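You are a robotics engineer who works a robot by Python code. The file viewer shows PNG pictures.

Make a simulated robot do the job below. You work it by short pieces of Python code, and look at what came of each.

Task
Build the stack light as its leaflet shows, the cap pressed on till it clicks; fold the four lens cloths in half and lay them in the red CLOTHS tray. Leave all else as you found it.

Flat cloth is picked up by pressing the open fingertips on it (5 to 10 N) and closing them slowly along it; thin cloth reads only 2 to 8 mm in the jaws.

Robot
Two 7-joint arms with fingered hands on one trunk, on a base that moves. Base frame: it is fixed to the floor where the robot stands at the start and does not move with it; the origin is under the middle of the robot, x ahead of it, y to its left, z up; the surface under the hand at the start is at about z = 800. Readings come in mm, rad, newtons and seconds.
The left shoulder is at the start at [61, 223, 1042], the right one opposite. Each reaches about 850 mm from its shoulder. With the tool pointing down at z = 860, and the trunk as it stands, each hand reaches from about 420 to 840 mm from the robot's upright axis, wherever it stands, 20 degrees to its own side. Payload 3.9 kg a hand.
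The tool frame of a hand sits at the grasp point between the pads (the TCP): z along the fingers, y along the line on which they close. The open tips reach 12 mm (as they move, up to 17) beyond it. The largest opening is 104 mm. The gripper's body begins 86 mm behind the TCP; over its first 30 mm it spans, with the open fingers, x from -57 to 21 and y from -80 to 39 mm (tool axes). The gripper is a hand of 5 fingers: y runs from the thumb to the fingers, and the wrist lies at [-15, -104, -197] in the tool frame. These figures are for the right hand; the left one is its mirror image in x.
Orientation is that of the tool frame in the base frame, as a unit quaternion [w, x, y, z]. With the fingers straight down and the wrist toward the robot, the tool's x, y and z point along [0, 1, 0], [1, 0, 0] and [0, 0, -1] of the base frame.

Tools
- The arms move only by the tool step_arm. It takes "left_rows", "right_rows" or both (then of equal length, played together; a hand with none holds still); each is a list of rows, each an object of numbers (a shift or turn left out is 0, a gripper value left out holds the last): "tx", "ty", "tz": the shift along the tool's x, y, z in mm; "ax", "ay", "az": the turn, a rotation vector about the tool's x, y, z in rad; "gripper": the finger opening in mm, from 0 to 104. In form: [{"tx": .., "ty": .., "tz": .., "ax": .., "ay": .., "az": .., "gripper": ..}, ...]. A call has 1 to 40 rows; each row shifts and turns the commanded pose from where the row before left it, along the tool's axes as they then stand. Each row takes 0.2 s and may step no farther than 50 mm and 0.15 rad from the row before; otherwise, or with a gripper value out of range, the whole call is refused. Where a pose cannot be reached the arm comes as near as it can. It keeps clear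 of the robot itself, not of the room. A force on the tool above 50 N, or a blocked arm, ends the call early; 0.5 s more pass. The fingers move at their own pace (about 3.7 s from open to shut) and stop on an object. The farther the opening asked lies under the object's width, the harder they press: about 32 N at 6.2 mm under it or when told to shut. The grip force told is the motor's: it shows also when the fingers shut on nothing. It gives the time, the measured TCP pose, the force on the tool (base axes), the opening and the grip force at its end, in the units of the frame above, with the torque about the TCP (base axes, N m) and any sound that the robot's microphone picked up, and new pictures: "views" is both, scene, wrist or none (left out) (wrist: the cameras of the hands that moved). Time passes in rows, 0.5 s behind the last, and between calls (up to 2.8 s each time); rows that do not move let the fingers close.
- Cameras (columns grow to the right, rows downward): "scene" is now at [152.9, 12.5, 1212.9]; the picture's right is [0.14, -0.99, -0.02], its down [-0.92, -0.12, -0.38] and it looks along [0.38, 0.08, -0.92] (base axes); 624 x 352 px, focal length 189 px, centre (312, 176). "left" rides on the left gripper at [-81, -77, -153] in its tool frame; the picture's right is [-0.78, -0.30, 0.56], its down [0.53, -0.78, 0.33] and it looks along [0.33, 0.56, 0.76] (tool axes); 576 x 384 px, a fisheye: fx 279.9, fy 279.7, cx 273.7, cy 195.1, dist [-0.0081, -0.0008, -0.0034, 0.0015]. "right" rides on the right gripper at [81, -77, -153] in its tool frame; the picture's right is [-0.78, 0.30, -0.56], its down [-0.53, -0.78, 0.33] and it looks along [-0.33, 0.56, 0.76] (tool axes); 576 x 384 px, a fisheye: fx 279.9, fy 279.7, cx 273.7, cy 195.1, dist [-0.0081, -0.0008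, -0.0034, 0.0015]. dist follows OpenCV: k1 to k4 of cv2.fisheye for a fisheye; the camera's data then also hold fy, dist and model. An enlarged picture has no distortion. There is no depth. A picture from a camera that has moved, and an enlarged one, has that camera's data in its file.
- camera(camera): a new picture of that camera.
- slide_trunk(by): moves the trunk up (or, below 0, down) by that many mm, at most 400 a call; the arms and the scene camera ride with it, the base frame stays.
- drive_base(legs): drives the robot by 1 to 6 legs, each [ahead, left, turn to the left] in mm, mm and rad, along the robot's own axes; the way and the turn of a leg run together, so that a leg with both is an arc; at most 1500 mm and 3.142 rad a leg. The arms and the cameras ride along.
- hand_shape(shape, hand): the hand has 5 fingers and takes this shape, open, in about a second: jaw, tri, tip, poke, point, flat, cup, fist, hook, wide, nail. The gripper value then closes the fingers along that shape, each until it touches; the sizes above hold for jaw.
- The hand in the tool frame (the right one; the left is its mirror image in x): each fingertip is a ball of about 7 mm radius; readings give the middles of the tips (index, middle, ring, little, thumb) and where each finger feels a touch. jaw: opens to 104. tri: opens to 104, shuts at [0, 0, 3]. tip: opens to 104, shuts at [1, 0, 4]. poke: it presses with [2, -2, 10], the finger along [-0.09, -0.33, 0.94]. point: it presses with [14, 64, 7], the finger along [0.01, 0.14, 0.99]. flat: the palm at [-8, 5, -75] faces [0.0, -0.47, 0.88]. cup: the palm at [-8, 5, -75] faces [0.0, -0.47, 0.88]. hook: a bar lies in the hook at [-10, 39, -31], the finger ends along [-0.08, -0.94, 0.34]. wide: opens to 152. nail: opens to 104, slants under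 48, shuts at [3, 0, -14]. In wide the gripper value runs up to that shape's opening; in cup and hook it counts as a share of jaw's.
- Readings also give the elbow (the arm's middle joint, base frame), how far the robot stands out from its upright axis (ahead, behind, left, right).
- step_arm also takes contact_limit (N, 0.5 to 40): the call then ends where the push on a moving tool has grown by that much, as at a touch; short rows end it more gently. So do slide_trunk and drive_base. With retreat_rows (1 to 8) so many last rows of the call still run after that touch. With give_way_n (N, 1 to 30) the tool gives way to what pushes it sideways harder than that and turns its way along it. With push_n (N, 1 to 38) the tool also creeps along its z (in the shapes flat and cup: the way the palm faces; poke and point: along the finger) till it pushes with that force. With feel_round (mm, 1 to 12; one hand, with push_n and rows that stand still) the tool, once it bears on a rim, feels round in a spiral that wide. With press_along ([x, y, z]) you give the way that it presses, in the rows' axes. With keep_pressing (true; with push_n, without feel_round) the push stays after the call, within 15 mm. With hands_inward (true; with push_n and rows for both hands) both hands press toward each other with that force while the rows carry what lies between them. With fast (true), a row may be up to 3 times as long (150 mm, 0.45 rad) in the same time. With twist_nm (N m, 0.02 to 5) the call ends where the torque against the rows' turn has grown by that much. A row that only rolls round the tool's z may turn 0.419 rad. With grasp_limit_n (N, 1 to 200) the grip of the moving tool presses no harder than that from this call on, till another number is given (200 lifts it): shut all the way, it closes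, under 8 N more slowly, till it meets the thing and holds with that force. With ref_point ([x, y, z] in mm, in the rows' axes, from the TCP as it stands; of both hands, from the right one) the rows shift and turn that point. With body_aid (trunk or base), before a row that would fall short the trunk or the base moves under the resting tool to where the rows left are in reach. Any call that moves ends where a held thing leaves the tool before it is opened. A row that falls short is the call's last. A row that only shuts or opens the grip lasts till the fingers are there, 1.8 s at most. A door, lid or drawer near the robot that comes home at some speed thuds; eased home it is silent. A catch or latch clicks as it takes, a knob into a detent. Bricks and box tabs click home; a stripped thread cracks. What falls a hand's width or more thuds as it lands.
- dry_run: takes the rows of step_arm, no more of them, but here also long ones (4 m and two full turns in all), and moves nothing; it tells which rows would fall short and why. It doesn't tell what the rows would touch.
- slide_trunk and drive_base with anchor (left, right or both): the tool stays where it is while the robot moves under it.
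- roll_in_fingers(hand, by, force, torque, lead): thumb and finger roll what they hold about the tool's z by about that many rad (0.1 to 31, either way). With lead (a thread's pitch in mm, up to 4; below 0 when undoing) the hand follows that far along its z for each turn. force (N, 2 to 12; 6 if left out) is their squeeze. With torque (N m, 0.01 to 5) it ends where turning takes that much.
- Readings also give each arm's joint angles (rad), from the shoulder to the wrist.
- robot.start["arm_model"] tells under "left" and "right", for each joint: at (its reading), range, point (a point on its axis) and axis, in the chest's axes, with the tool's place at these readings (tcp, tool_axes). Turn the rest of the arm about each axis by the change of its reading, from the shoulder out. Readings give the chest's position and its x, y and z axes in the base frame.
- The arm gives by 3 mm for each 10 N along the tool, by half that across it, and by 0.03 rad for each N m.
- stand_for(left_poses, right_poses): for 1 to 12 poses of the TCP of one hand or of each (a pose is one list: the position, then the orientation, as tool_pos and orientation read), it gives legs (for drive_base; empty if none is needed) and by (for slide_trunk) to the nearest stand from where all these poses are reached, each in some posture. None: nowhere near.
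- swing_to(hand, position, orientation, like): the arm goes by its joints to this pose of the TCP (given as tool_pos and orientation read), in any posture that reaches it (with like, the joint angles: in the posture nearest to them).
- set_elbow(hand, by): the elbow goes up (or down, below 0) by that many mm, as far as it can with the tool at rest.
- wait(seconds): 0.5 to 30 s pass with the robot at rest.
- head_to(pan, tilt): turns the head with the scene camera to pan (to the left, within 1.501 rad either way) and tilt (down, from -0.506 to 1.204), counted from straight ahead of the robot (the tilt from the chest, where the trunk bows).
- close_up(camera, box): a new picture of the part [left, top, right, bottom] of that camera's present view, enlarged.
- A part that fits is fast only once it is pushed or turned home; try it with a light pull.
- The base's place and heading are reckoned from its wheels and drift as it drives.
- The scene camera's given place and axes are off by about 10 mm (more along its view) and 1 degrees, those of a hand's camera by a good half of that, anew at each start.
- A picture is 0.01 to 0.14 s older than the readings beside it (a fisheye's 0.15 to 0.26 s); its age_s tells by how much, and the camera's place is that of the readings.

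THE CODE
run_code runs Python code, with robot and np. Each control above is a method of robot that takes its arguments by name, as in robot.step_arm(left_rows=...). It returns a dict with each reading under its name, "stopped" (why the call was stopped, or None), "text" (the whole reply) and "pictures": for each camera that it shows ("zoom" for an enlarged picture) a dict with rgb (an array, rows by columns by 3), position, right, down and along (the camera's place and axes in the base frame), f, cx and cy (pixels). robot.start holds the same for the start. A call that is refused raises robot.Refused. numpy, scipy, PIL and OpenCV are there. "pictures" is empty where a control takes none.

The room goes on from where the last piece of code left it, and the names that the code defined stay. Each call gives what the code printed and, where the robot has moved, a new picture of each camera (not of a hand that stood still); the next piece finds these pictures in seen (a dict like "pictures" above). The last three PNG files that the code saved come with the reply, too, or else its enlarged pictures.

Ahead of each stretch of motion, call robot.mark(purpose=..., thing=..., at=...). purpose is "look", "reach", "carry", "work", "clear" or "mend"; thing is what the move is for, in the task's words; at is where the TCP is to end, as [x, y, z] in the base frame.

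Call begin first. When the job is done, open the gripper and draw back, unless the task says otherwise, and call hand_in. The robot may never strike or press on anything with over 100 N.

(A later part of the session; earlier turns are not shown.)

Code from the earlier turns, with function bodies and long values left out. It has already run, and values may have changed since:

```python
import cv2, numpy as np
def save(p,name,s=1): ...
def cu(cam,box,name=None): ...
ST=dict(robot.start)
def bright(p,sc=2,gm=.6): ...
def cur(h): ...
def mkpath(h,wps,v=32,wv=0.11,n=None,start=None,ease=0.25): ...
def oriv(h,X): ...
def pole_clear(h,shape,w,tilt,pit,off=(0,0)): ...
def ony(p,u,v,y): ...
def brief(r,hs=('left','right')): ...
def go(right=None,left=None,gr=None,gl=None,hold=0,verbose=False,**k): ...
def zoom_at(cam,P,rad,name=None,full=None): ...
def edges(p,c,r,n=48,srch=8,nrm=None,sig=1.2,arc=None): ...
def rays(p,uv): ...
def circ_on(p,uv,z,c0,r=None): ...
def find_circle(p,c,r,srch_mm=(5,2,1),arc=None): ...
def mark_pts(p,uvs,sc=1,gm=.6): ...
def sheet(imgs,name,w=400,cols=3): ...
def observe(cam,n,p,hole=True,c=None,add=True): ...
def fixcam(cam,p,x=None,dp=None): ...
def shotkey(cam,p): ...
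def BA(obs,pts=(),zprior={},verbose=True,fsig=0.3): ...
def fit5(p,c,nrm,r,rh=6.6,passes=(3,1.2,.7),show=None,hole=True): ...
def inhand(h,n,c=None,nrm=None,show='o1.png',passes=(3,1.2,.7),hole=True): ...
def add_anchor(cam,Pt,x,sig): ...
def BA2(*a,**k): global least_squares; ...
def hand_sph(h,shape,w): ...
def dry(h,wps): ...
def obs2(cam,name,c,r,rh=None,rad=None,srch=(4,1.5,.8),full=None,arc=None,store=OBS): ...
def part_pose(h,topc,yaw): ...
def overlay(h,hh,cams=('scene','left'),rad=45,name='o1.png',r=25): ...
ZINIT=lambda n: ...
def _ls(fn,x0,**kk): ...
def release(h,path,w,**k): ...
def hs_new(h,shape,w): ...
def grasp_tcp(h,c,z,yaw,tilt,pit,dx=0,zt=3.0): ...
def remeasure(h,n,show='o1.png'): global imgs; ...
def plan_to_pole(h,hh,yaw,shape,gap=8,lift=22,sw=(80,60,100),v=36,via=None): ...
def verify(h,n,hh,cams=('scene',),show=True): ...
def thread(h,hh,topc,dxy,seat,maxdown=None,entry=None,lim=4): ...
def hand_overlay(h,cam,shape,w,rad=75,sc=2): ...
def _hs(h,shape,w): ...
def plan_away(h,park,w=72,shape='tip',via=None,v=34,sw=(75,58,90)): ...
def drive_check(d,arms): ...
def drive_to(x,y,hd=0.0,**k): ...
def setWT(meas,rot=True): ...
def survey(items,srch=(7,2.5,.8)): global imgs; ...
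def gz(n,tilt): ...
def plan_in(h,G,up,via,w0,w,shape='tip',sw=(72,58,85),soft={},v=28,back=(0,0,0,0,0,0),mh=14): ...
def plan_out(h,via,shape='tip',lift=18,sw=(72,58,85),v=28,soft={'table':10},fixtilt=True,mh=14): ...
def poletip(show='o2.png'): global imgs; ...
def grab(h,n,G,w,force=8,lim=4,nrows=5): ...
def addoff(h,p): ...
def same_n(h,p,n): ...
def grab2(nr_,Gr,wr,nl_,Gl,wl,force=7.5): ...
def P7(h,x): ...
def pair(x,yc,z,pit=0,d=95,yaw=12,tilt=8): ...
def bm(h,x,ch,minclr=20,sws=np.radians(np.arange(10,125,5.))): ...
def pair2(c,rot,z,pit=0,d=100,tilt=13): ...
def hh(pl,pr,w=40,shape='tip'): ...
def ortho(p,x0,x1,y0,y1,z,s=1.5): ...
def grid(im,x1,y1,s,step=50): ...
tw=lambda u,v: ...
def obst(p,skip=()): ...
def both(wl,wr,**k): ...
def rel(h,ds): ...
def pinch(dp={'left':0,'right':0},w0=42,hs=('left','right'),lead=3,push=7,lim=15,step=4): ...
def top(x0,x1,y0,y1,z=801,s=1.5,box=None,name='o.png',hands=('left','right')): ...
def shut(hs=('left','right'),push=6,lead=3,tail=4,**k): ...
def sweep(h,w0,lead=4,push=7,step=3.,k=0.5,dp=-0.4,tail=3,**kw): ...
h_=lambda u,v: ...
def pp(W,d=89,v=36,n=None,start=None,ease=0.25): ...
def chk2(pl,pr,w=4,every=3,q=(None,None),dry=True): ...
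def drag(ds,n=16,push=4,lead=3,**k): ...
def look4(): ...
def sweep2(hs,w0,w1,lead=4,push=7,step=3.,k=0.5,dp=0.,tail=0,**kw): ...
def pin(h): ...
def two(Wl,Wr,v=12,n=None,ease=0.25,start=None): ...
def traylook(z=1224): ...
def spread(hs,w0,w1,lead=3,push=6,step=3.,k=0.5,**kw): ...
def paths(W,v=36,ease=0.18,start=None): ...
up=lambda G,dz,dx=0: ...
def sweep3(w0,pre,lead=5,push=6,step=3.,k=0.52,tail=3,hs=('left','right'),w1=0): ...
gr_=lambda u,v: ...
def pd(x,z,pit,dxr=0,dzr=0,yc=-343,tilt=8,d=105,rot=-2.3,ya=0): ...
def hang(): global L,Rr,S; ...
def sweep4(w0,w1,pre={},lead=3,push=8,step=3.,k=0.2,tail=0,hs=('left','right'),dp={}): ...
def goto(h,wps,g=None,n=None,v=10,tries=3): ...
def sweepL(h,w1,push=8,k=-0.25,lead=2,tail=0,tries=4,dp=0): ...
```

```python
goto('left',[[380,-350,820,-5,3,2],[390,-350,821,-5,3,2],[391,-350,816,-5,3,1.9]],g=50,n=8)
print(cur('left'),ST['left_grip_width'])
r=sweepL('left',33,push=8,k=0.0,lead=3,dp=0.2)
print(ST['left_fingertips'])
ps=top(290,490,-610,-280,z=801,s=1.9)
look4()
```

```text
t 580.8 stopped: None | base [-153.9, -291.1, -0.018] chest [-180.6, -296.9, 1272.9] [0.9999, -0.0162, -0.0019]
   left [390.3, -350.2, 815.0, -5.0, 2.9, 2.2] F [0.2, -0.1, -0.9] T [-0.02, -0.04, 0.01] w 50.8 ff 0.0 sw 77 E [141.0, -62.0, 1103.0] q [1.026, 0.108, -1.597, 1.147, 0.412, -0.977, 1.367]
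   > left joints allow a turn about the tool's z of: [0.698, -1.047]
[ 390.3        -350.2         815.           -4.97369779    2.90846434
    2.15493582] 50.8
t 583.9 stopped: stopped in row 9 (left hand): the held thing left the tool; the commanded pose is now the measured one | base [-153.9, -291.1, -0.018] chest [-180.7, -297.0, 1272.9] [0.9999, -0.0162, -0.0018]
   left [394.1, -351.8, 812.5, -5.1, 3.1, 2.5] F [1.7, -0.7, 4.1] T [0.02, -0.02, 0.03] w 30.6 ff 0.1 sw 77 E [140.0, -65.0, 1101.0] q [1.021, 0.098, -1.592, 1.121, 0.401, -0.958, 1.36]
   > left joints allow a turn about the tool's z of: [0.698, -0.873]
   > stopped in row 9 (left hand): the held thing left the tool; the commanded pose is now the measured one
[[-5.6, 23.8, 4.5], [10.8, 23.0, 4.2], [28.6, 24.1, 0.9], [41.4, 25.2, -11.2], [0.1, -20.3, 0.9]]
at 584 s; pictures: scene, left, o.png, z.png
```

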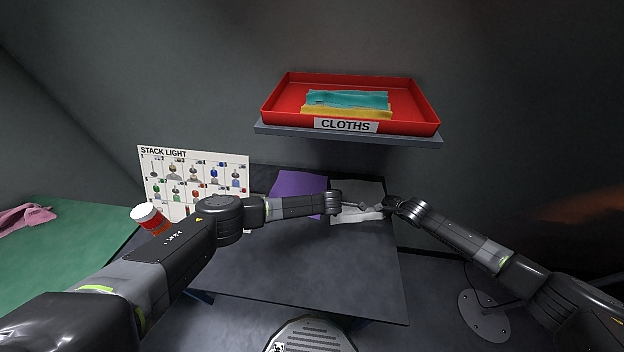

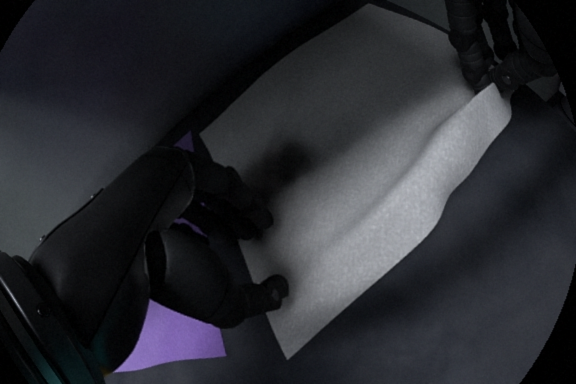

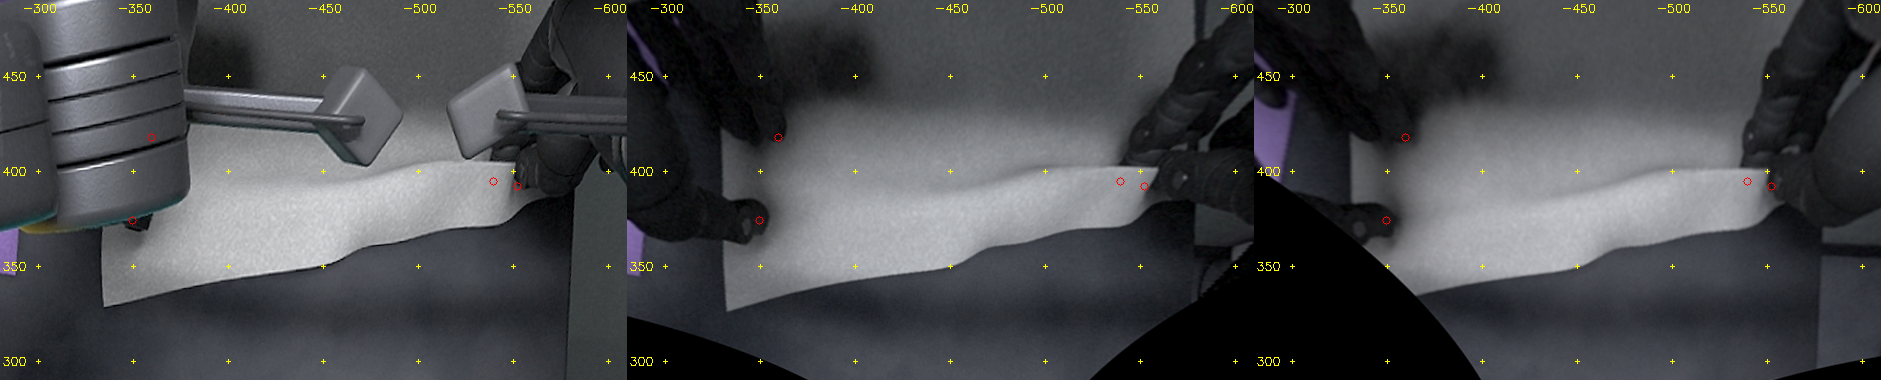

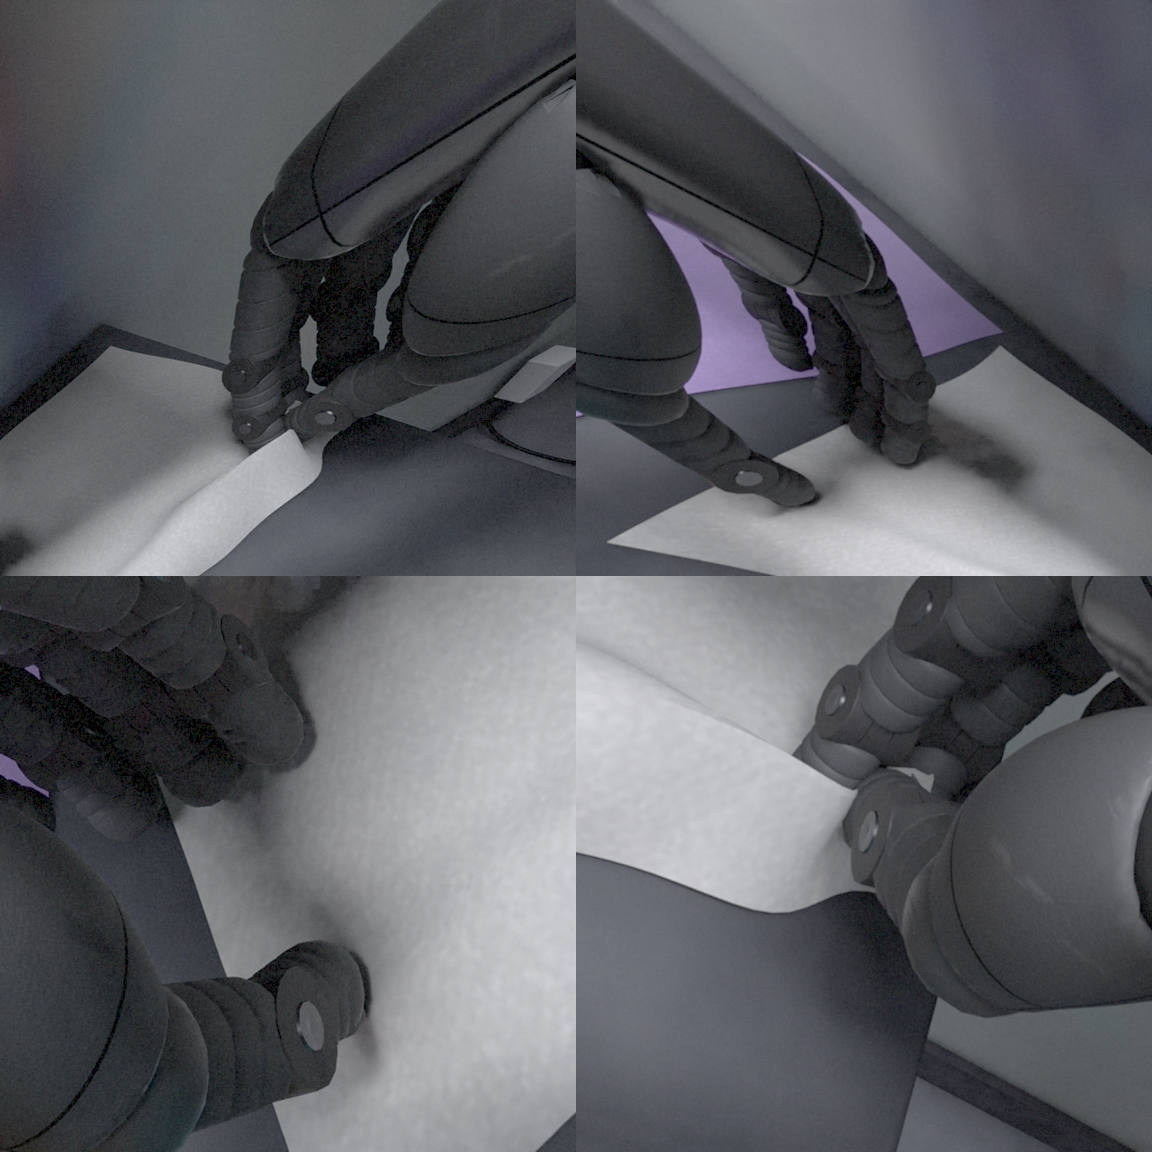

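```python
goto('left',[[393,-351,820,-5,3,2],[388,-351,821,-5,3,1.4],[387,-351,821,-5,3,1.3],[387,-351,816,-5,3,1.3]],g=80,n=10)
print(cur('left'),ST['left_grip_width'],ST['left_fingertips'])
r=sweepL('left',51,push=6,k=0.52,lead=4,dp=0.5)
print(ST['left_fingertips'])
ps=top(290,490,-610,-280,z=801,s=1.9)
look4()
```

```text
t 587.0 stopped: None | base [-153.9, -291.1, -0.018] chest [-180.5, -297.0, 1272.9] [0.9999, -0.0162, -0.0019]
   left [385.5, -350.8, 813.9, -5.2, 2.9, 1.2] F [0.5, -0.3, -0.8] T [0.02, 0.02, 0.02] w 79.8 ff 0.0 sw 76 E [140.0, -61.0, 1101.0] q [1.018, 0.112, -1.583, 1.157, 0.421, -0.988, 1.349]
   > left joints allow a turn about the tool's z of: [0.698, -1.047]
[ 385.5        -350.8         813.9          -5.15982687    2.94854164
    1.18785222] 79.8 [[-5.4, 46.5, 3.5], [11.9, 47.2, 4.4], [27.8, 47.3, 0.7], [43.2, 46.8, -14.0], [0.0, -47.7, 3.4]]
t 590.4 stopped: None | base [-154.0, -291.0, -0.018] chest [-180.7, -297.0, 1272.9] [0.9999, -0.0163, -0.0019]
   left [371.8, -349.6, 810.4, -5.0, 3.0, 1.9] F [1.5, -0.9, 3.5] T [0.11, -0.17, 0.04] w 34.5 ff 0.0 sw 75 E [135.0, -53.0, 1094.0] q [0.993, 0.134, -1.585, 1.22, 0.367, -1.019, 1.391]
   > left joints allow a turn about the tool's z of: [0.698, -1.047]
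[[-7.0, 19.6, 3.8], [10.6, 27.4, 2.1], [28.6, 25.3, -0.3], [42.2, 26.6, -12.2], [-1.6, -10.1, -1.2]]
at 591 s; pictures: scene, left, o.png, z.png
```

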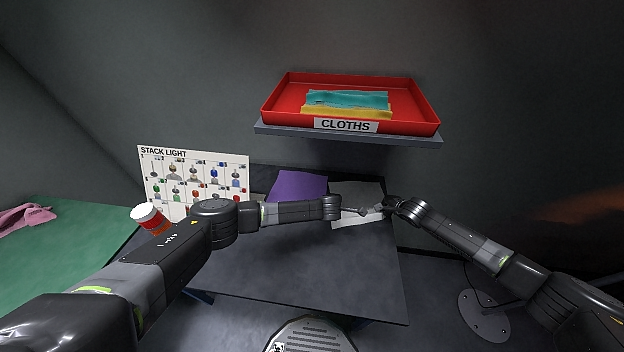

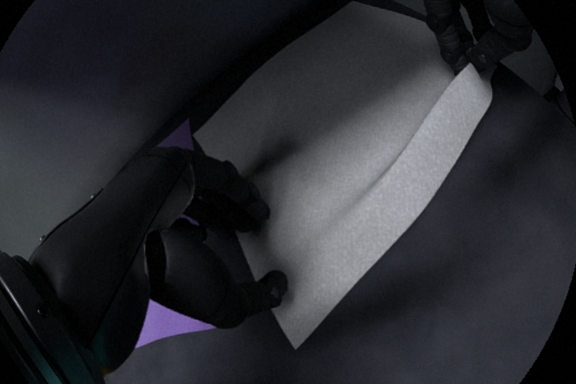

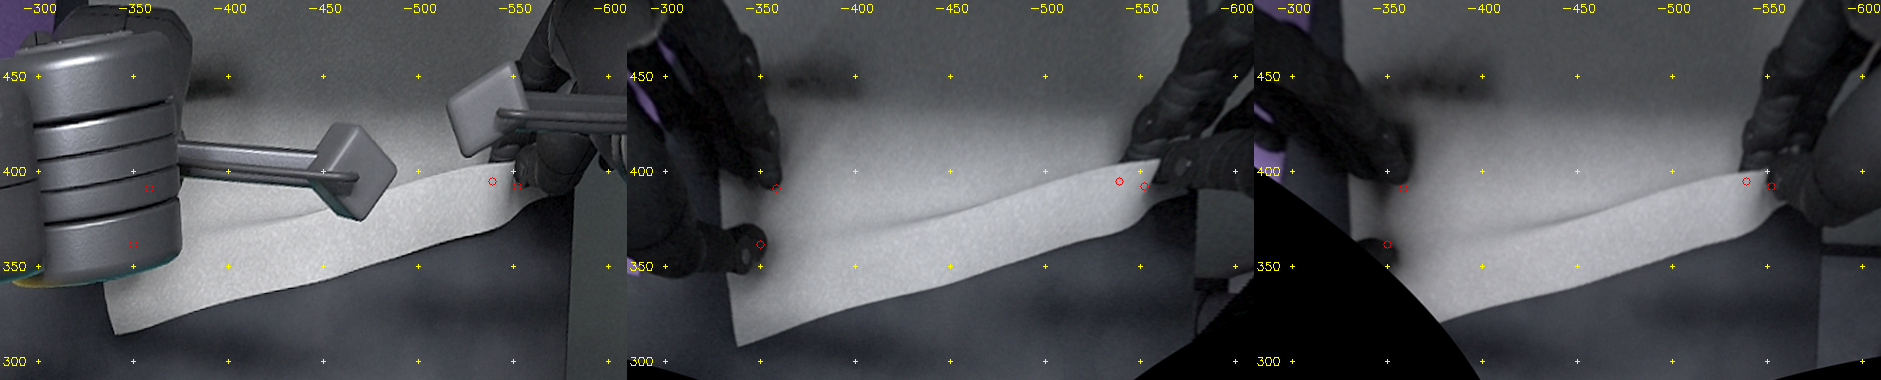

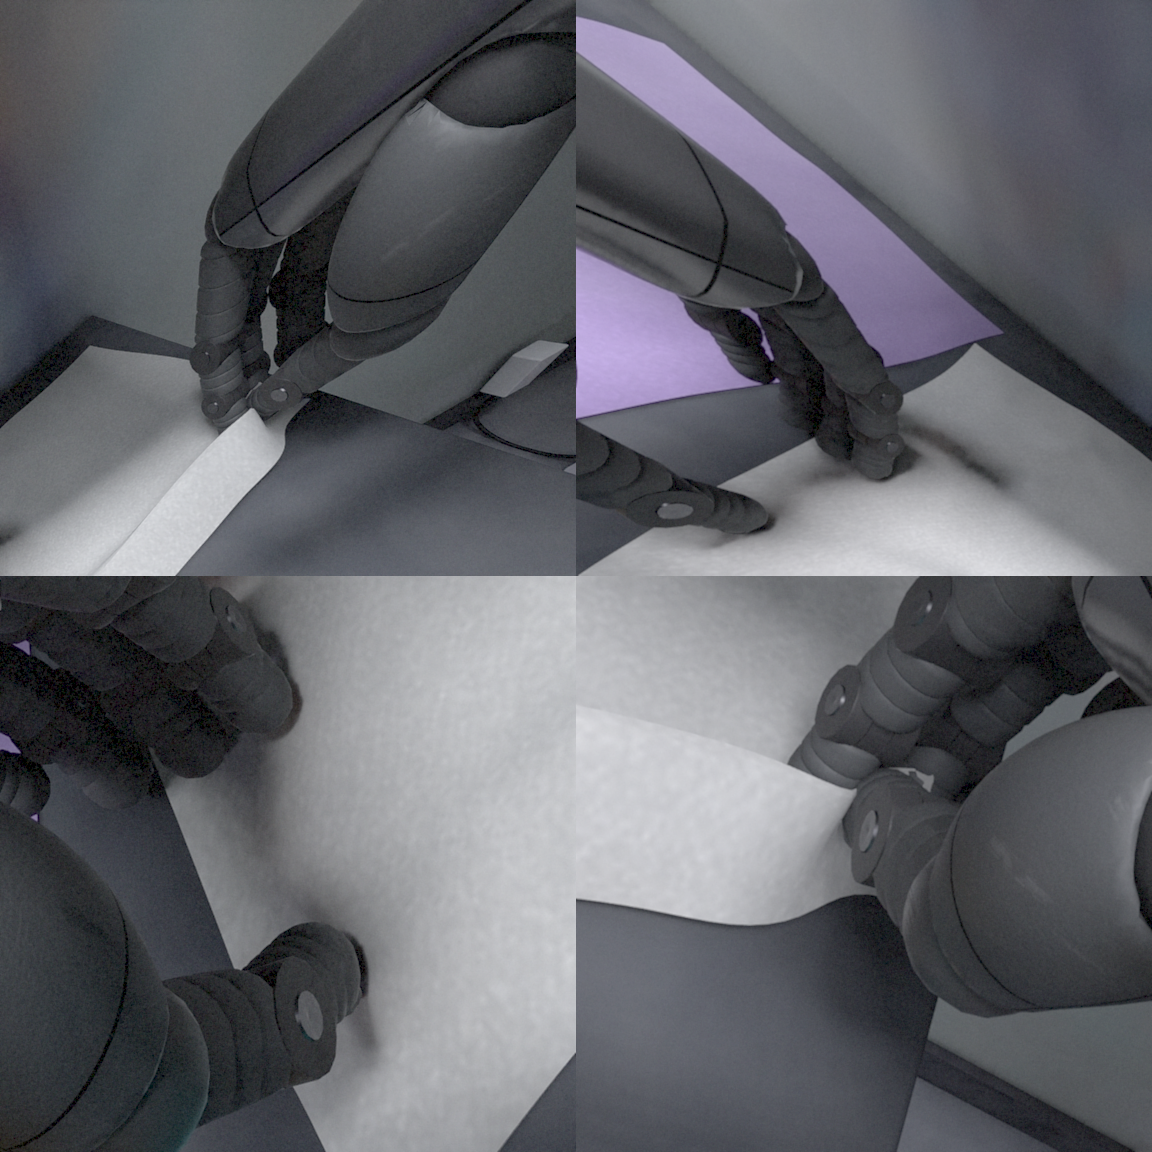

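```python
for t in range(3):
    pl,pr=two([[371,-349,826,-5,3,1.9],[368,-349,842,-5,3,1.9]],[cur('right')+[0,0,2,0,0,0],[386,-547,832,-1.5,3,2]] if cur('right')[2]<816 else [cur('right'),[386,-547,832,-1.5,3,2]],v=8,ease=0.25)
    r=go(left=pl,right=pr,hold=1)
    if not r['stopped'] or cur('left')[2]>824: break
ps=top(270,470,-610,-280,z=801,s=1.9)
look4()
```

```text
t 591.9 stopped: stopped in row 1 (left hand): the held thing left the tool; the commanded pose is now the measured one | base [-153.9, -291.0, -0.018] chest [-180.5, -296.9, 1272.8] [0.9999, -0.0162, -0.0019]
   right [386.8, -546.7, 813.4, -1.5, 3.3, 2.6] F [-0.8, 0.4, 0.4] T [0.06, -0.09, 0.03] w 2.3 ff 31.9 sw 77 E [31.0, -730.0, 1095.0] q [0.761, 0.744, -1.187, 1.45, 0.482, -0.784, 0.976]
   left [371.3, -349.3, 813.1, -5.0, 3.0, 1.8] F [0.2, -1.4, -0.3] T [0.08, 0.0, 0.08] w 59.1 ff 0.1 sw 75 E [136.0, -52.0, 1095.0] q [0.997, 0.138, -1.58, 1.229, 0.375, -1.028, 1.386]
   > left joints allow a turn about the tool's z of: [0.698, -1.047]
   > right joints allow a turn about the tool's z of: [2.094, -0.524]
   > stopped in row 1 (left hand): the held thing left the tool; the commanded pose is now the measured one
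t 593.5 stopped: None | base [-153.9, -291.1, -0.018] chest [-180.3, -297.0, 1272.9] [0.9999, -0.0162, -0.0021]
   right [385.8, -546.7, 832.0, -1.4, 3.4, 1.9] F [-0.4, -0.5, -0.3] T [0.11, -0.08, 0.05] w 2.3 ff 31.6 sw 77 E [31.0, -736.0, 1103.0] q [0.784, 0.768, -1.178, 1.499, 0.522, -0.831, 0.958]
   left [368.5, -348.8, 842.1, -5.0, 3.0, 1.8] F [0.2, -0.3, -1.0] T [0.01, -0.04, 0.0] w 51.1 ff 0.1 sw 74 E [141.0, -42.0, 1105.0] q [1.026, 0.169, -1.553, 1.325, 0.4, -1.101, 1.374]
   > left joints allow a turn about the tool's z of: [0.873, -1.222]
   > right joints allow a turn about the tool's z of: [2.269, -0.524]
at 594 s; pictures: scene, right, left, o.png, z.png
```

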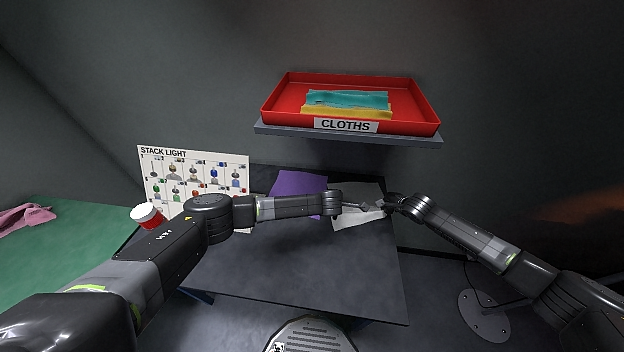

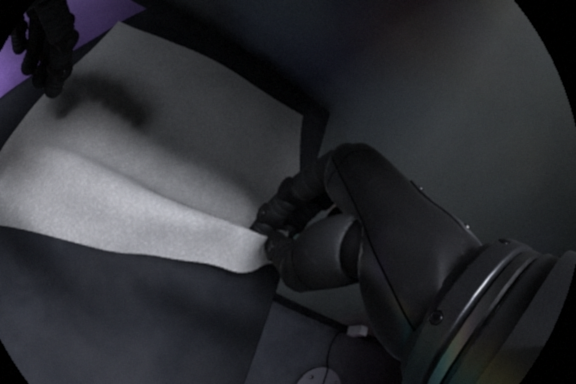

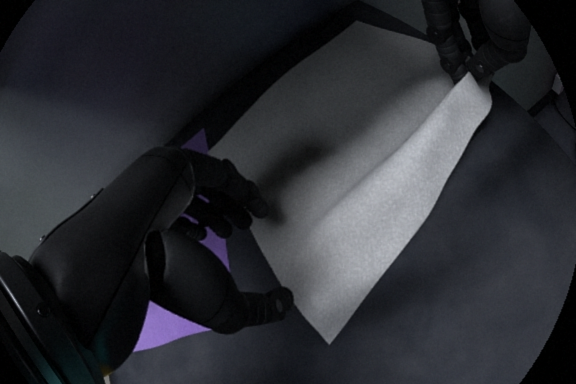

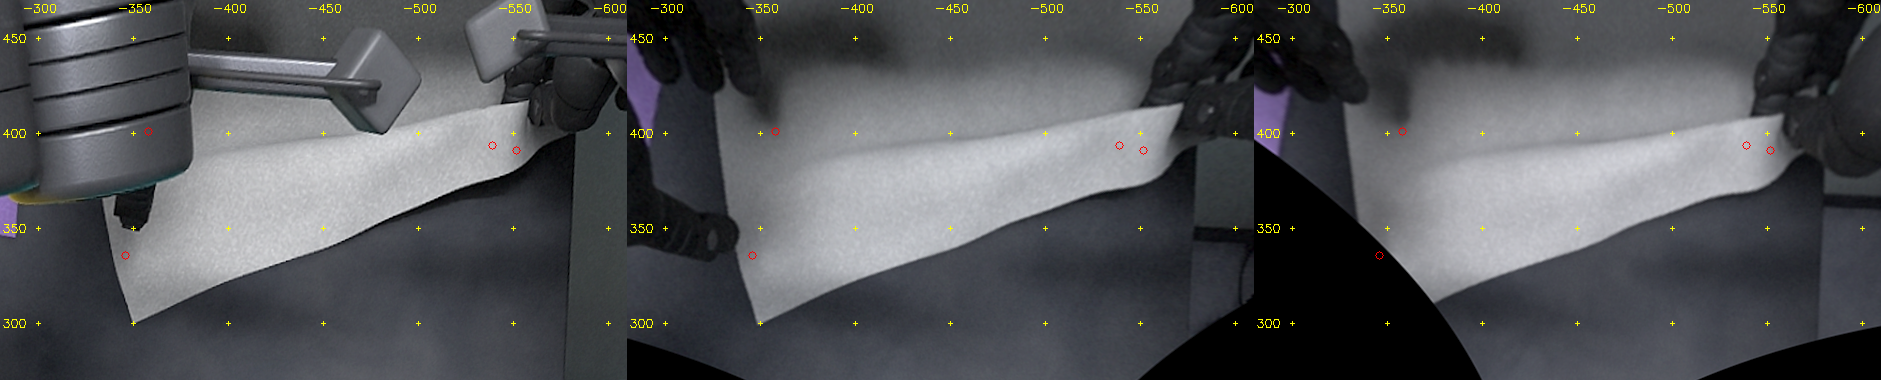

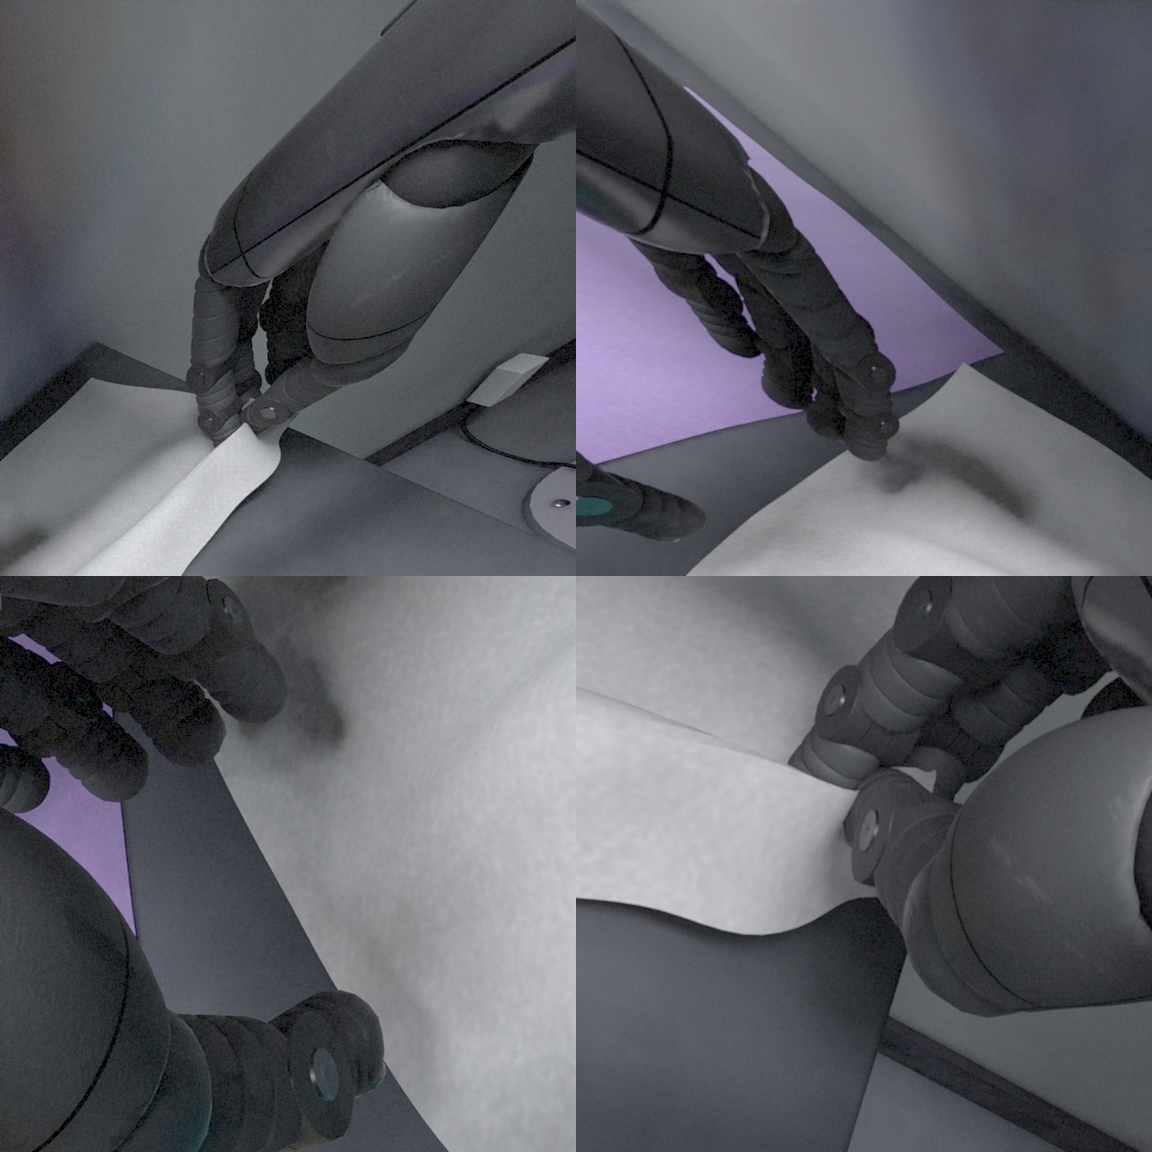

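```python
Gl=np.array([332,-359,816,10,3,2.0])
pl=mkpath('left',[[340,-357,830,7,3,2],Gl],v=10,ease=0.25)
print(hh(pl,np.array([cur('right')]*len(pl)),44,'jaw'))
go(left=pl,gl=44)
ps=top(270,420,-460,-280,z=801,s=3)
```

```text
[ 3.  0. -4. -8. -9. -9. -7. -6.]
t 595.4 stopped: None | base [-153.9, -291.1, -0.018] chest [-180.6, -297.2, 1272.3] [0.9999, -0.0162, -0.002]
   left [331.6, -358.9, 815.9, 10.1, 3.1, 2.2] F [0.4, -0.4, -0.9] T [0.05, -0.02, 0.03] w 44.2 ff 0.1 sw 69 E [125.0, -71.0, 1077.0] q [0.934, 0.08, -1.564, 1.321, 0.255, -1.33, 1.667]
   > left joints allow a turn about the tool's z of: [1.222, -0.873]
at 595 s; pictures: scene, left, o.png
```

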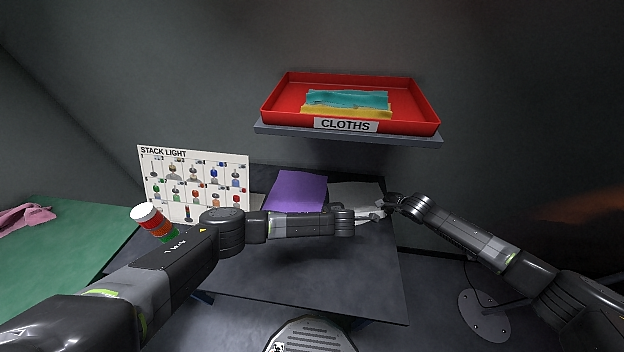

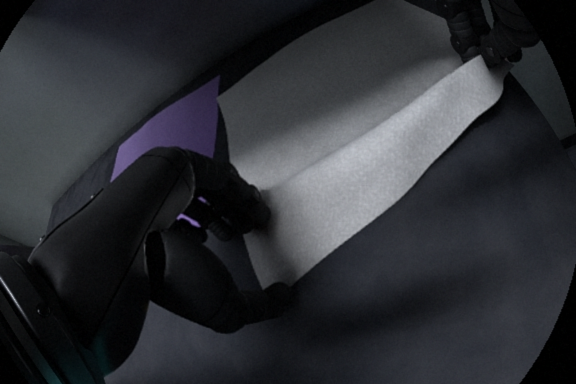

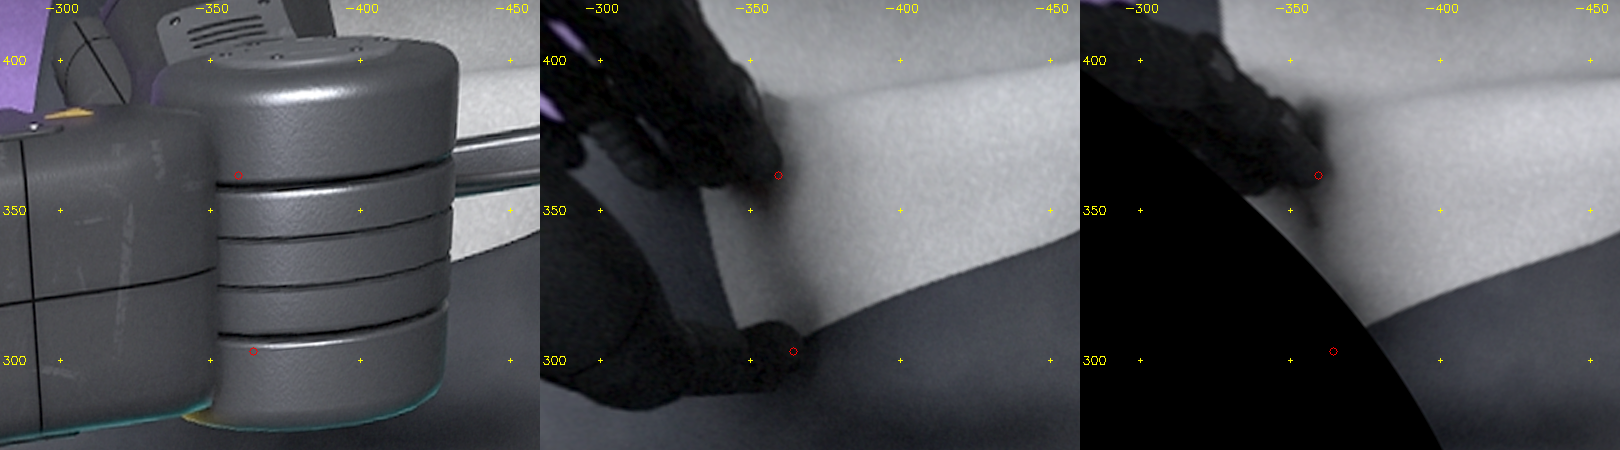

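```python
r=sweepL('left',24,push=7,k=0.45,lead=4,dp=0.8)
print(ST['left_fingertips'])
ps=top(270,420,-460,-280,z=801,s=3)
look4()
```

```text
t 598.2 stopped: None | base [-153.9, -291.1, -0.018] chest [-181.1, -297.1, 1272.3] [0.9999, -0.0163, -0.0016]
   left [324.0, -361.2, 809.7, 10.2, 3.1, 3.2] F [0.8, 0.7, 4.5] T [0.01, -0.12, 0.05] w 16.6 ff 6.3 sw 68 E [120.0, -71.9, 1071.0] q [0.911, 0.077, -1.574, 1.328, 0.215, -1.337, 1.689]
   > left joints allow a turn about the tool's z of: [1.222, -0.873]
[[-5.9, 13.7, 3.5], [10.7, 12.2, 1.2], [27.9, 14.5, 0.7], [42.6, 17.2, -12.5], [-1.6, 2.5, -3.8]]
at 599 s; pictures: scene, left, o.png, z.png
```

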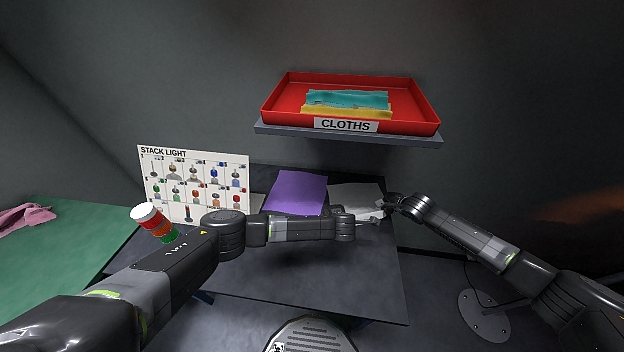

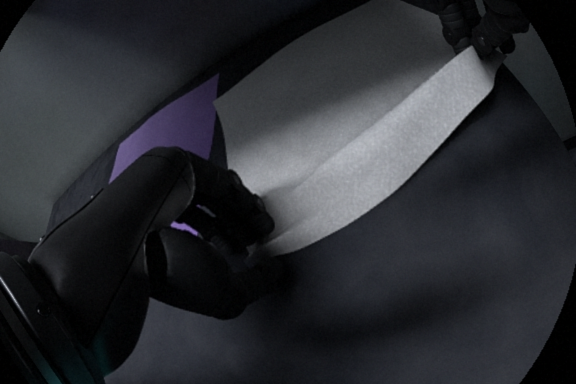

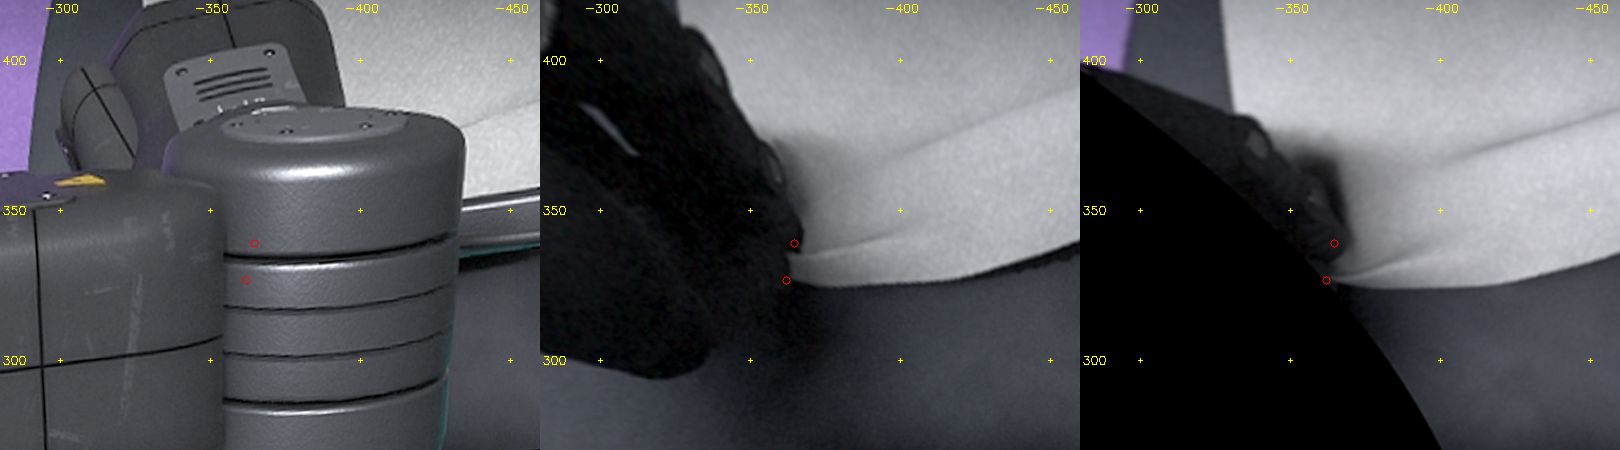

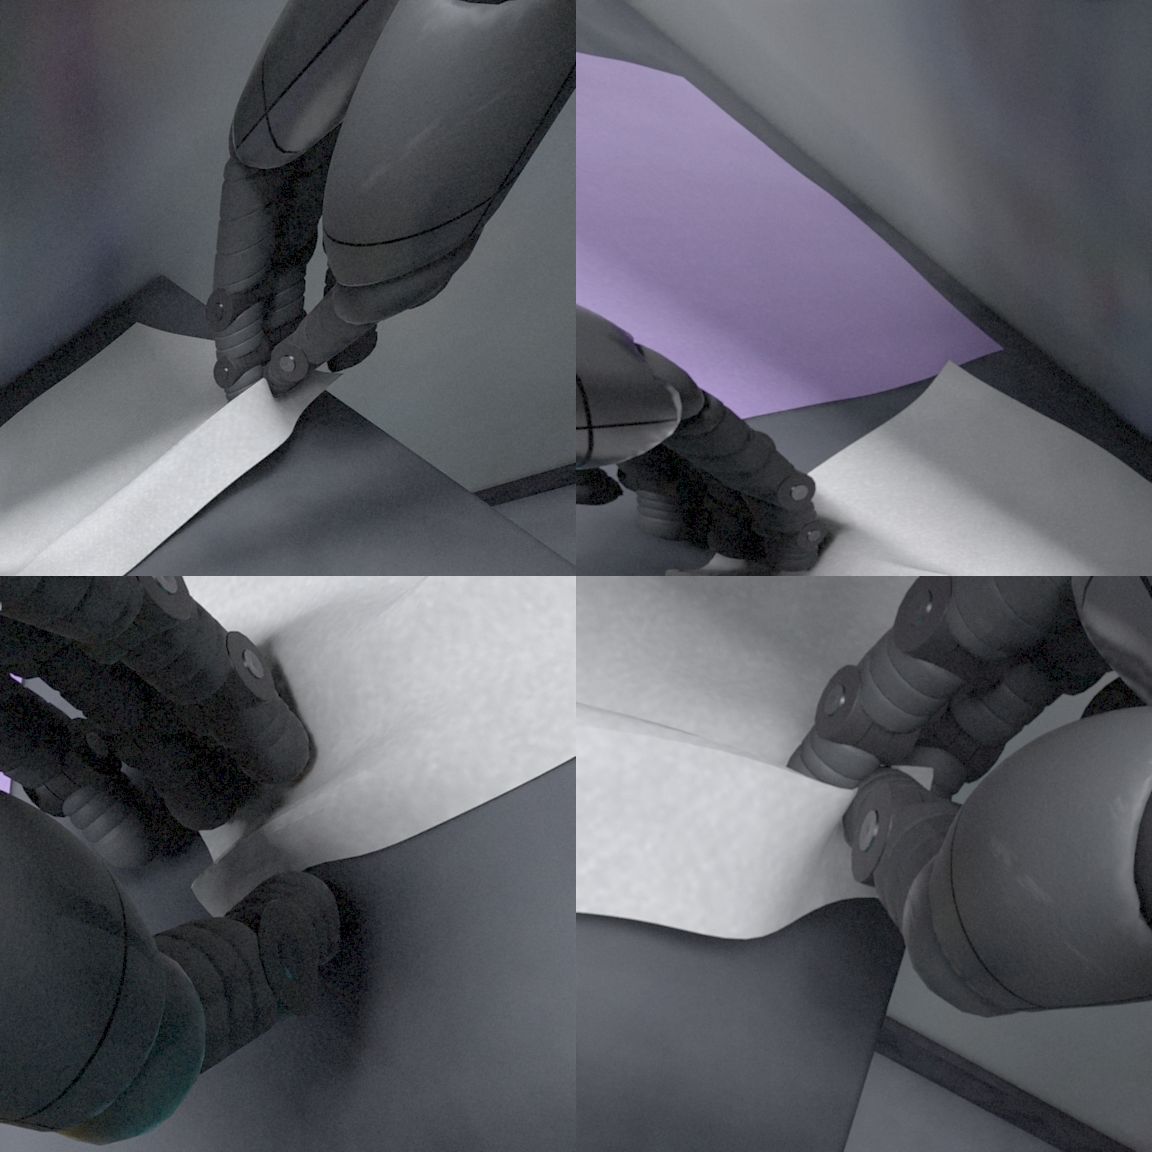

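```python
r=sweep4(24,0,lead=0,push=5,k=0.1,hs=('left',),tail=3)
print(ST['left_fingertips'])
look4()
```

```text
t 603.1 stopped: None | base [-153.9, -291.0, -0.018] chest [-181.2, -297.0, 1272.3] [0.9999, -0.0161, -0.0015]
   left_mean force [2.27, -0.32, 6.42]
   right_mean force [-0.52, -0.26, -0.28]
   left [322.0, -361.8, 811.6, 10.2, 3.3, 3.4] F [1.3, 0.5, 7.1] T [0.01, -0.19, 0.05] w 1.4 ff 31.6 sw 68 E [120.0, -71.9, 1071.0] q [0.908, 0.077, -1.571, 1.339, 0.209, -1.346, 1.691]
   > left joints allow a turn about the tool's z of: [1.222, -0.873]
[[-6.2, 11.4, 4.1], [12.1, 3.1, 1.2], [28.2, 3.7, 0.0], [43.3, 5.3, -12.8], [-1.2, -0.2, 0.3]]
at 603 s; pictures: scene, left, z.png
```

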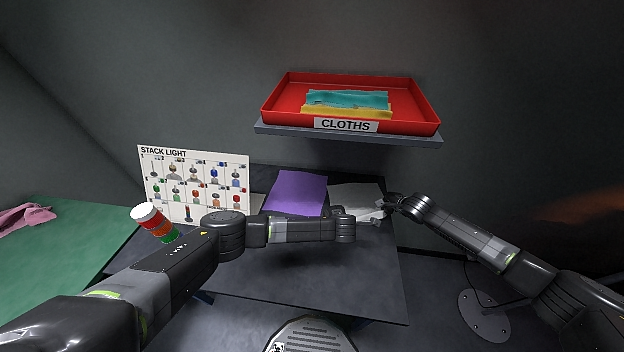

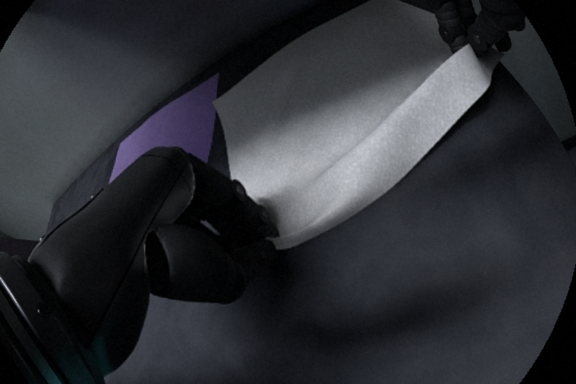

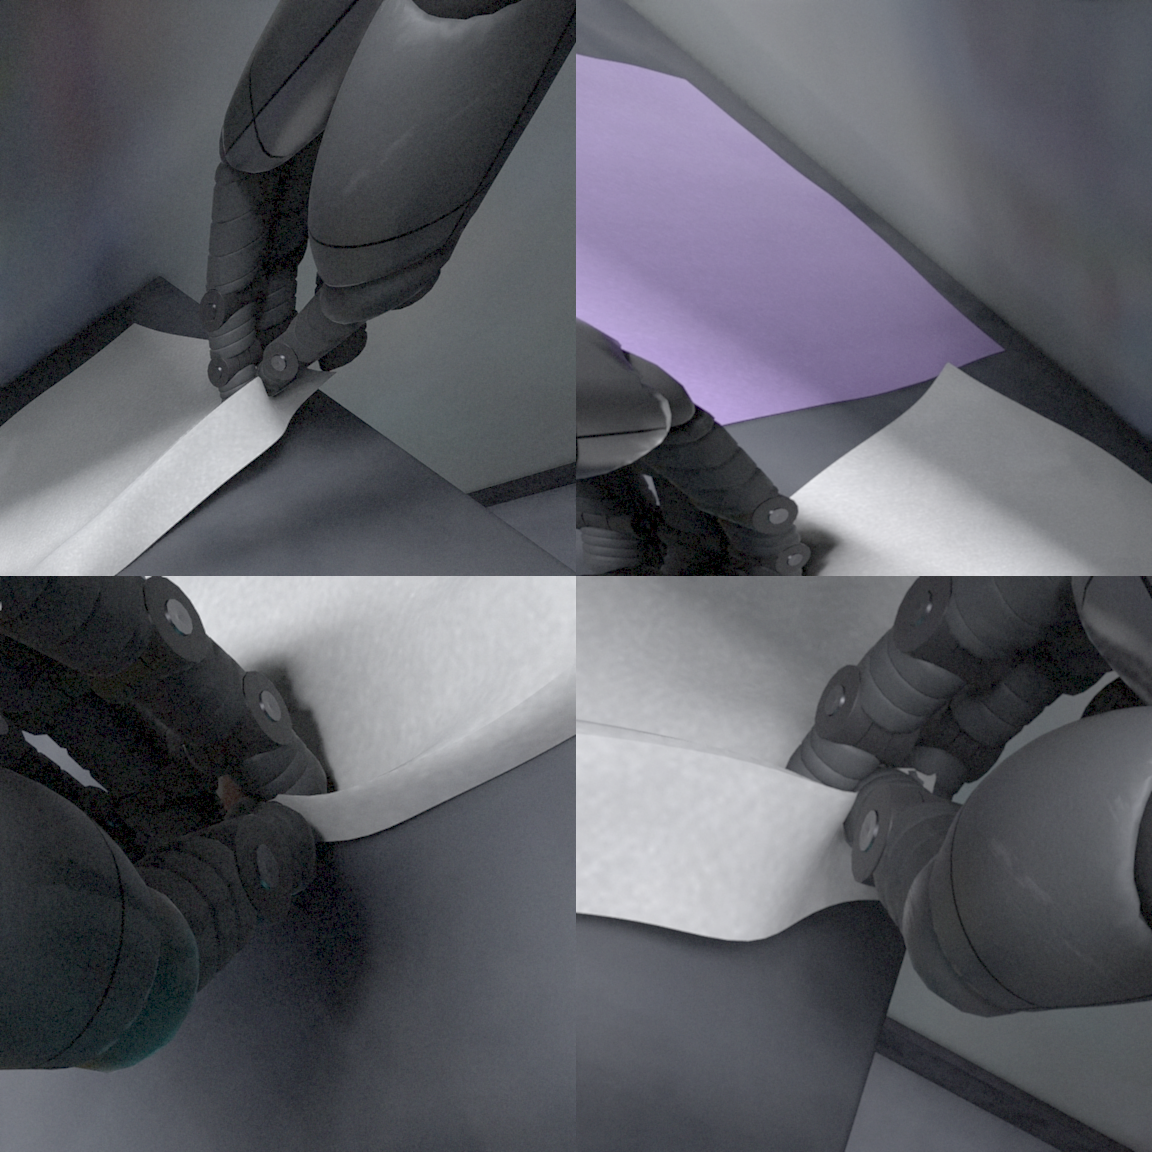

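```python
robot.mark(purpose='carry',thing='white lens cloth',at=[236,-398,1060])
W=[{'left':np.array([324,-356,836,6,3,3]),'right':np.array([362,-552,846,0,3,2])},[300,-446,890,3,3,0,104,3],[258,-425,970,3,2.5,-1,106,3],[236,-398,1060,5,2.5,-1.5,106,3]]
pl,pr=paths(W,v=24,ease=0.25)
q=chk2(pl,pr,4,every=3); print(hh(pl,pr,4,'jaw'))
if q[2]:
    r=go(left=pl,right=pr,hold=2)
    a=cu('scene',[280,130,440,330]); save(bright(a,1,.7),'z.png')
```

```text
0 [322, -362, 812, 10, 3, 3] table:0 shelf:188 | sw 68 arm table:161 table:161 shelf:143 | j2 0.48
3 [324, -356, 838, 6, 3, 3] table:27 shelf:164 | sw 69 arm shelf:171 base:156 shelf:131 | j2 0.54
6 [304, -344, 882, -3, 3, 3] table:71 shelf:143 | sw 72 arm shelf:150 base:121 shelf:127 | j6 0.64
9 [276, -329, 935, -4, 3, 3] table:123 shelf:134 | sw 72 arm base:135 base:105 shelf:128 | j6 0.49
12 [253, -312, 992, -4, 2, 3] shelf:122 rim:141 | sw 72 arm base:123 base:100 shelf:138 | j6 0.35
15 [241, -296, 1045, -4, 2, 5] shelf:85 rim:108 | sw 72 arm base:116 base:105 shelf:154 | j6 0.24
17 [239, -292, 1060, -4, 2, 5] shelf:77 rim:99 | sw 72 arm base:115 base:108 shelf:160 | j6 0.22
0 [386, -547, 832, -1, 3, 2] table:20 shelf:134 | sw 77 arm shelf:141 shelf:141 shelf:133 | j4 1.02
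3 [360, -552, 847, 0, 3, 2] table:36 shelf:129 | sw 79 arm shelf:136 shelf:136 shelf:134 | j4 0.89
6 [307, -550, 883, 3, 3, 3] table:72 shelf:133 | sw 82 arm shelf:141 shelf:141 shelf:141 | j4 0.61
9 [271, -541, 934, 2, 3, 3] table:123 shelf:131 | sw 82 arm shelf:141 shelf:141 shelf:141 | j4 0.39
12 [249, -525, 992, 2, 2, 3] shelf:118 rim:136 | sw 79 arm shelf:151 shelf:151 shelf:151 | j4 0.22
15 [235, -509, 1045, 2, 2, 5] shelf:83 rim:106 | sw 76 arm shelf:169 shelf:169 shelf:169 | j4 0.11
17 [233, -504, 1060, 2, 2, 5] shelf:74 rim:96 | sw 75 arm shelf:174 shelf:174 shelf:174 | j4 0.09
hands -8.0
every row is in reach
[ 6.  3. -3. -8. -7. -0.  7. 11. 12. 11. 10. 10. 11. 11. 11. 11. 11. 11.]
t 607.0 stopped: None | base [-153.9, -291.1, -0.018] chest [-181.4, -296.6, 1273.7] [0.9999, -0.0162, -0.0013]
   left_mean force [-0.24, -7.35, -0.51]
   right_mean force [-0.03, 6.74, -0.46]
   right [232.2, -502.1, 1059.9, 1.5, 2.9, 4.9] F [0.1, 6.7, -0.8] T [0.02, -0.08, -0.01] w 2.1 ff 32.4 sw 75 E [-5.0, -801.0, 1184.0] q [0.951, 1.073, -0.99, 2.428, 0.737, -1.468, 1.178]
   left [238.9, -293.9, 1057.9, -4.8, 2.8, 4.3] F [-0.1, -7.4, -0.6] T [0.07, -0.01, 0.03] w 0.5 ff 32.0 sw 72 E [154.0, 34.0, 1173.0] q [1.223, 0.407, -1.337, 2.206, 0.618, -1.787, 1.499]
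   > left joints allow a turn about the tool's z of: [4.363, -1.396]
   > right joints allow a turn about the tool's z of: [1.571, -4.189]
at 607 s; pictures: scene, right, left, z.png
```

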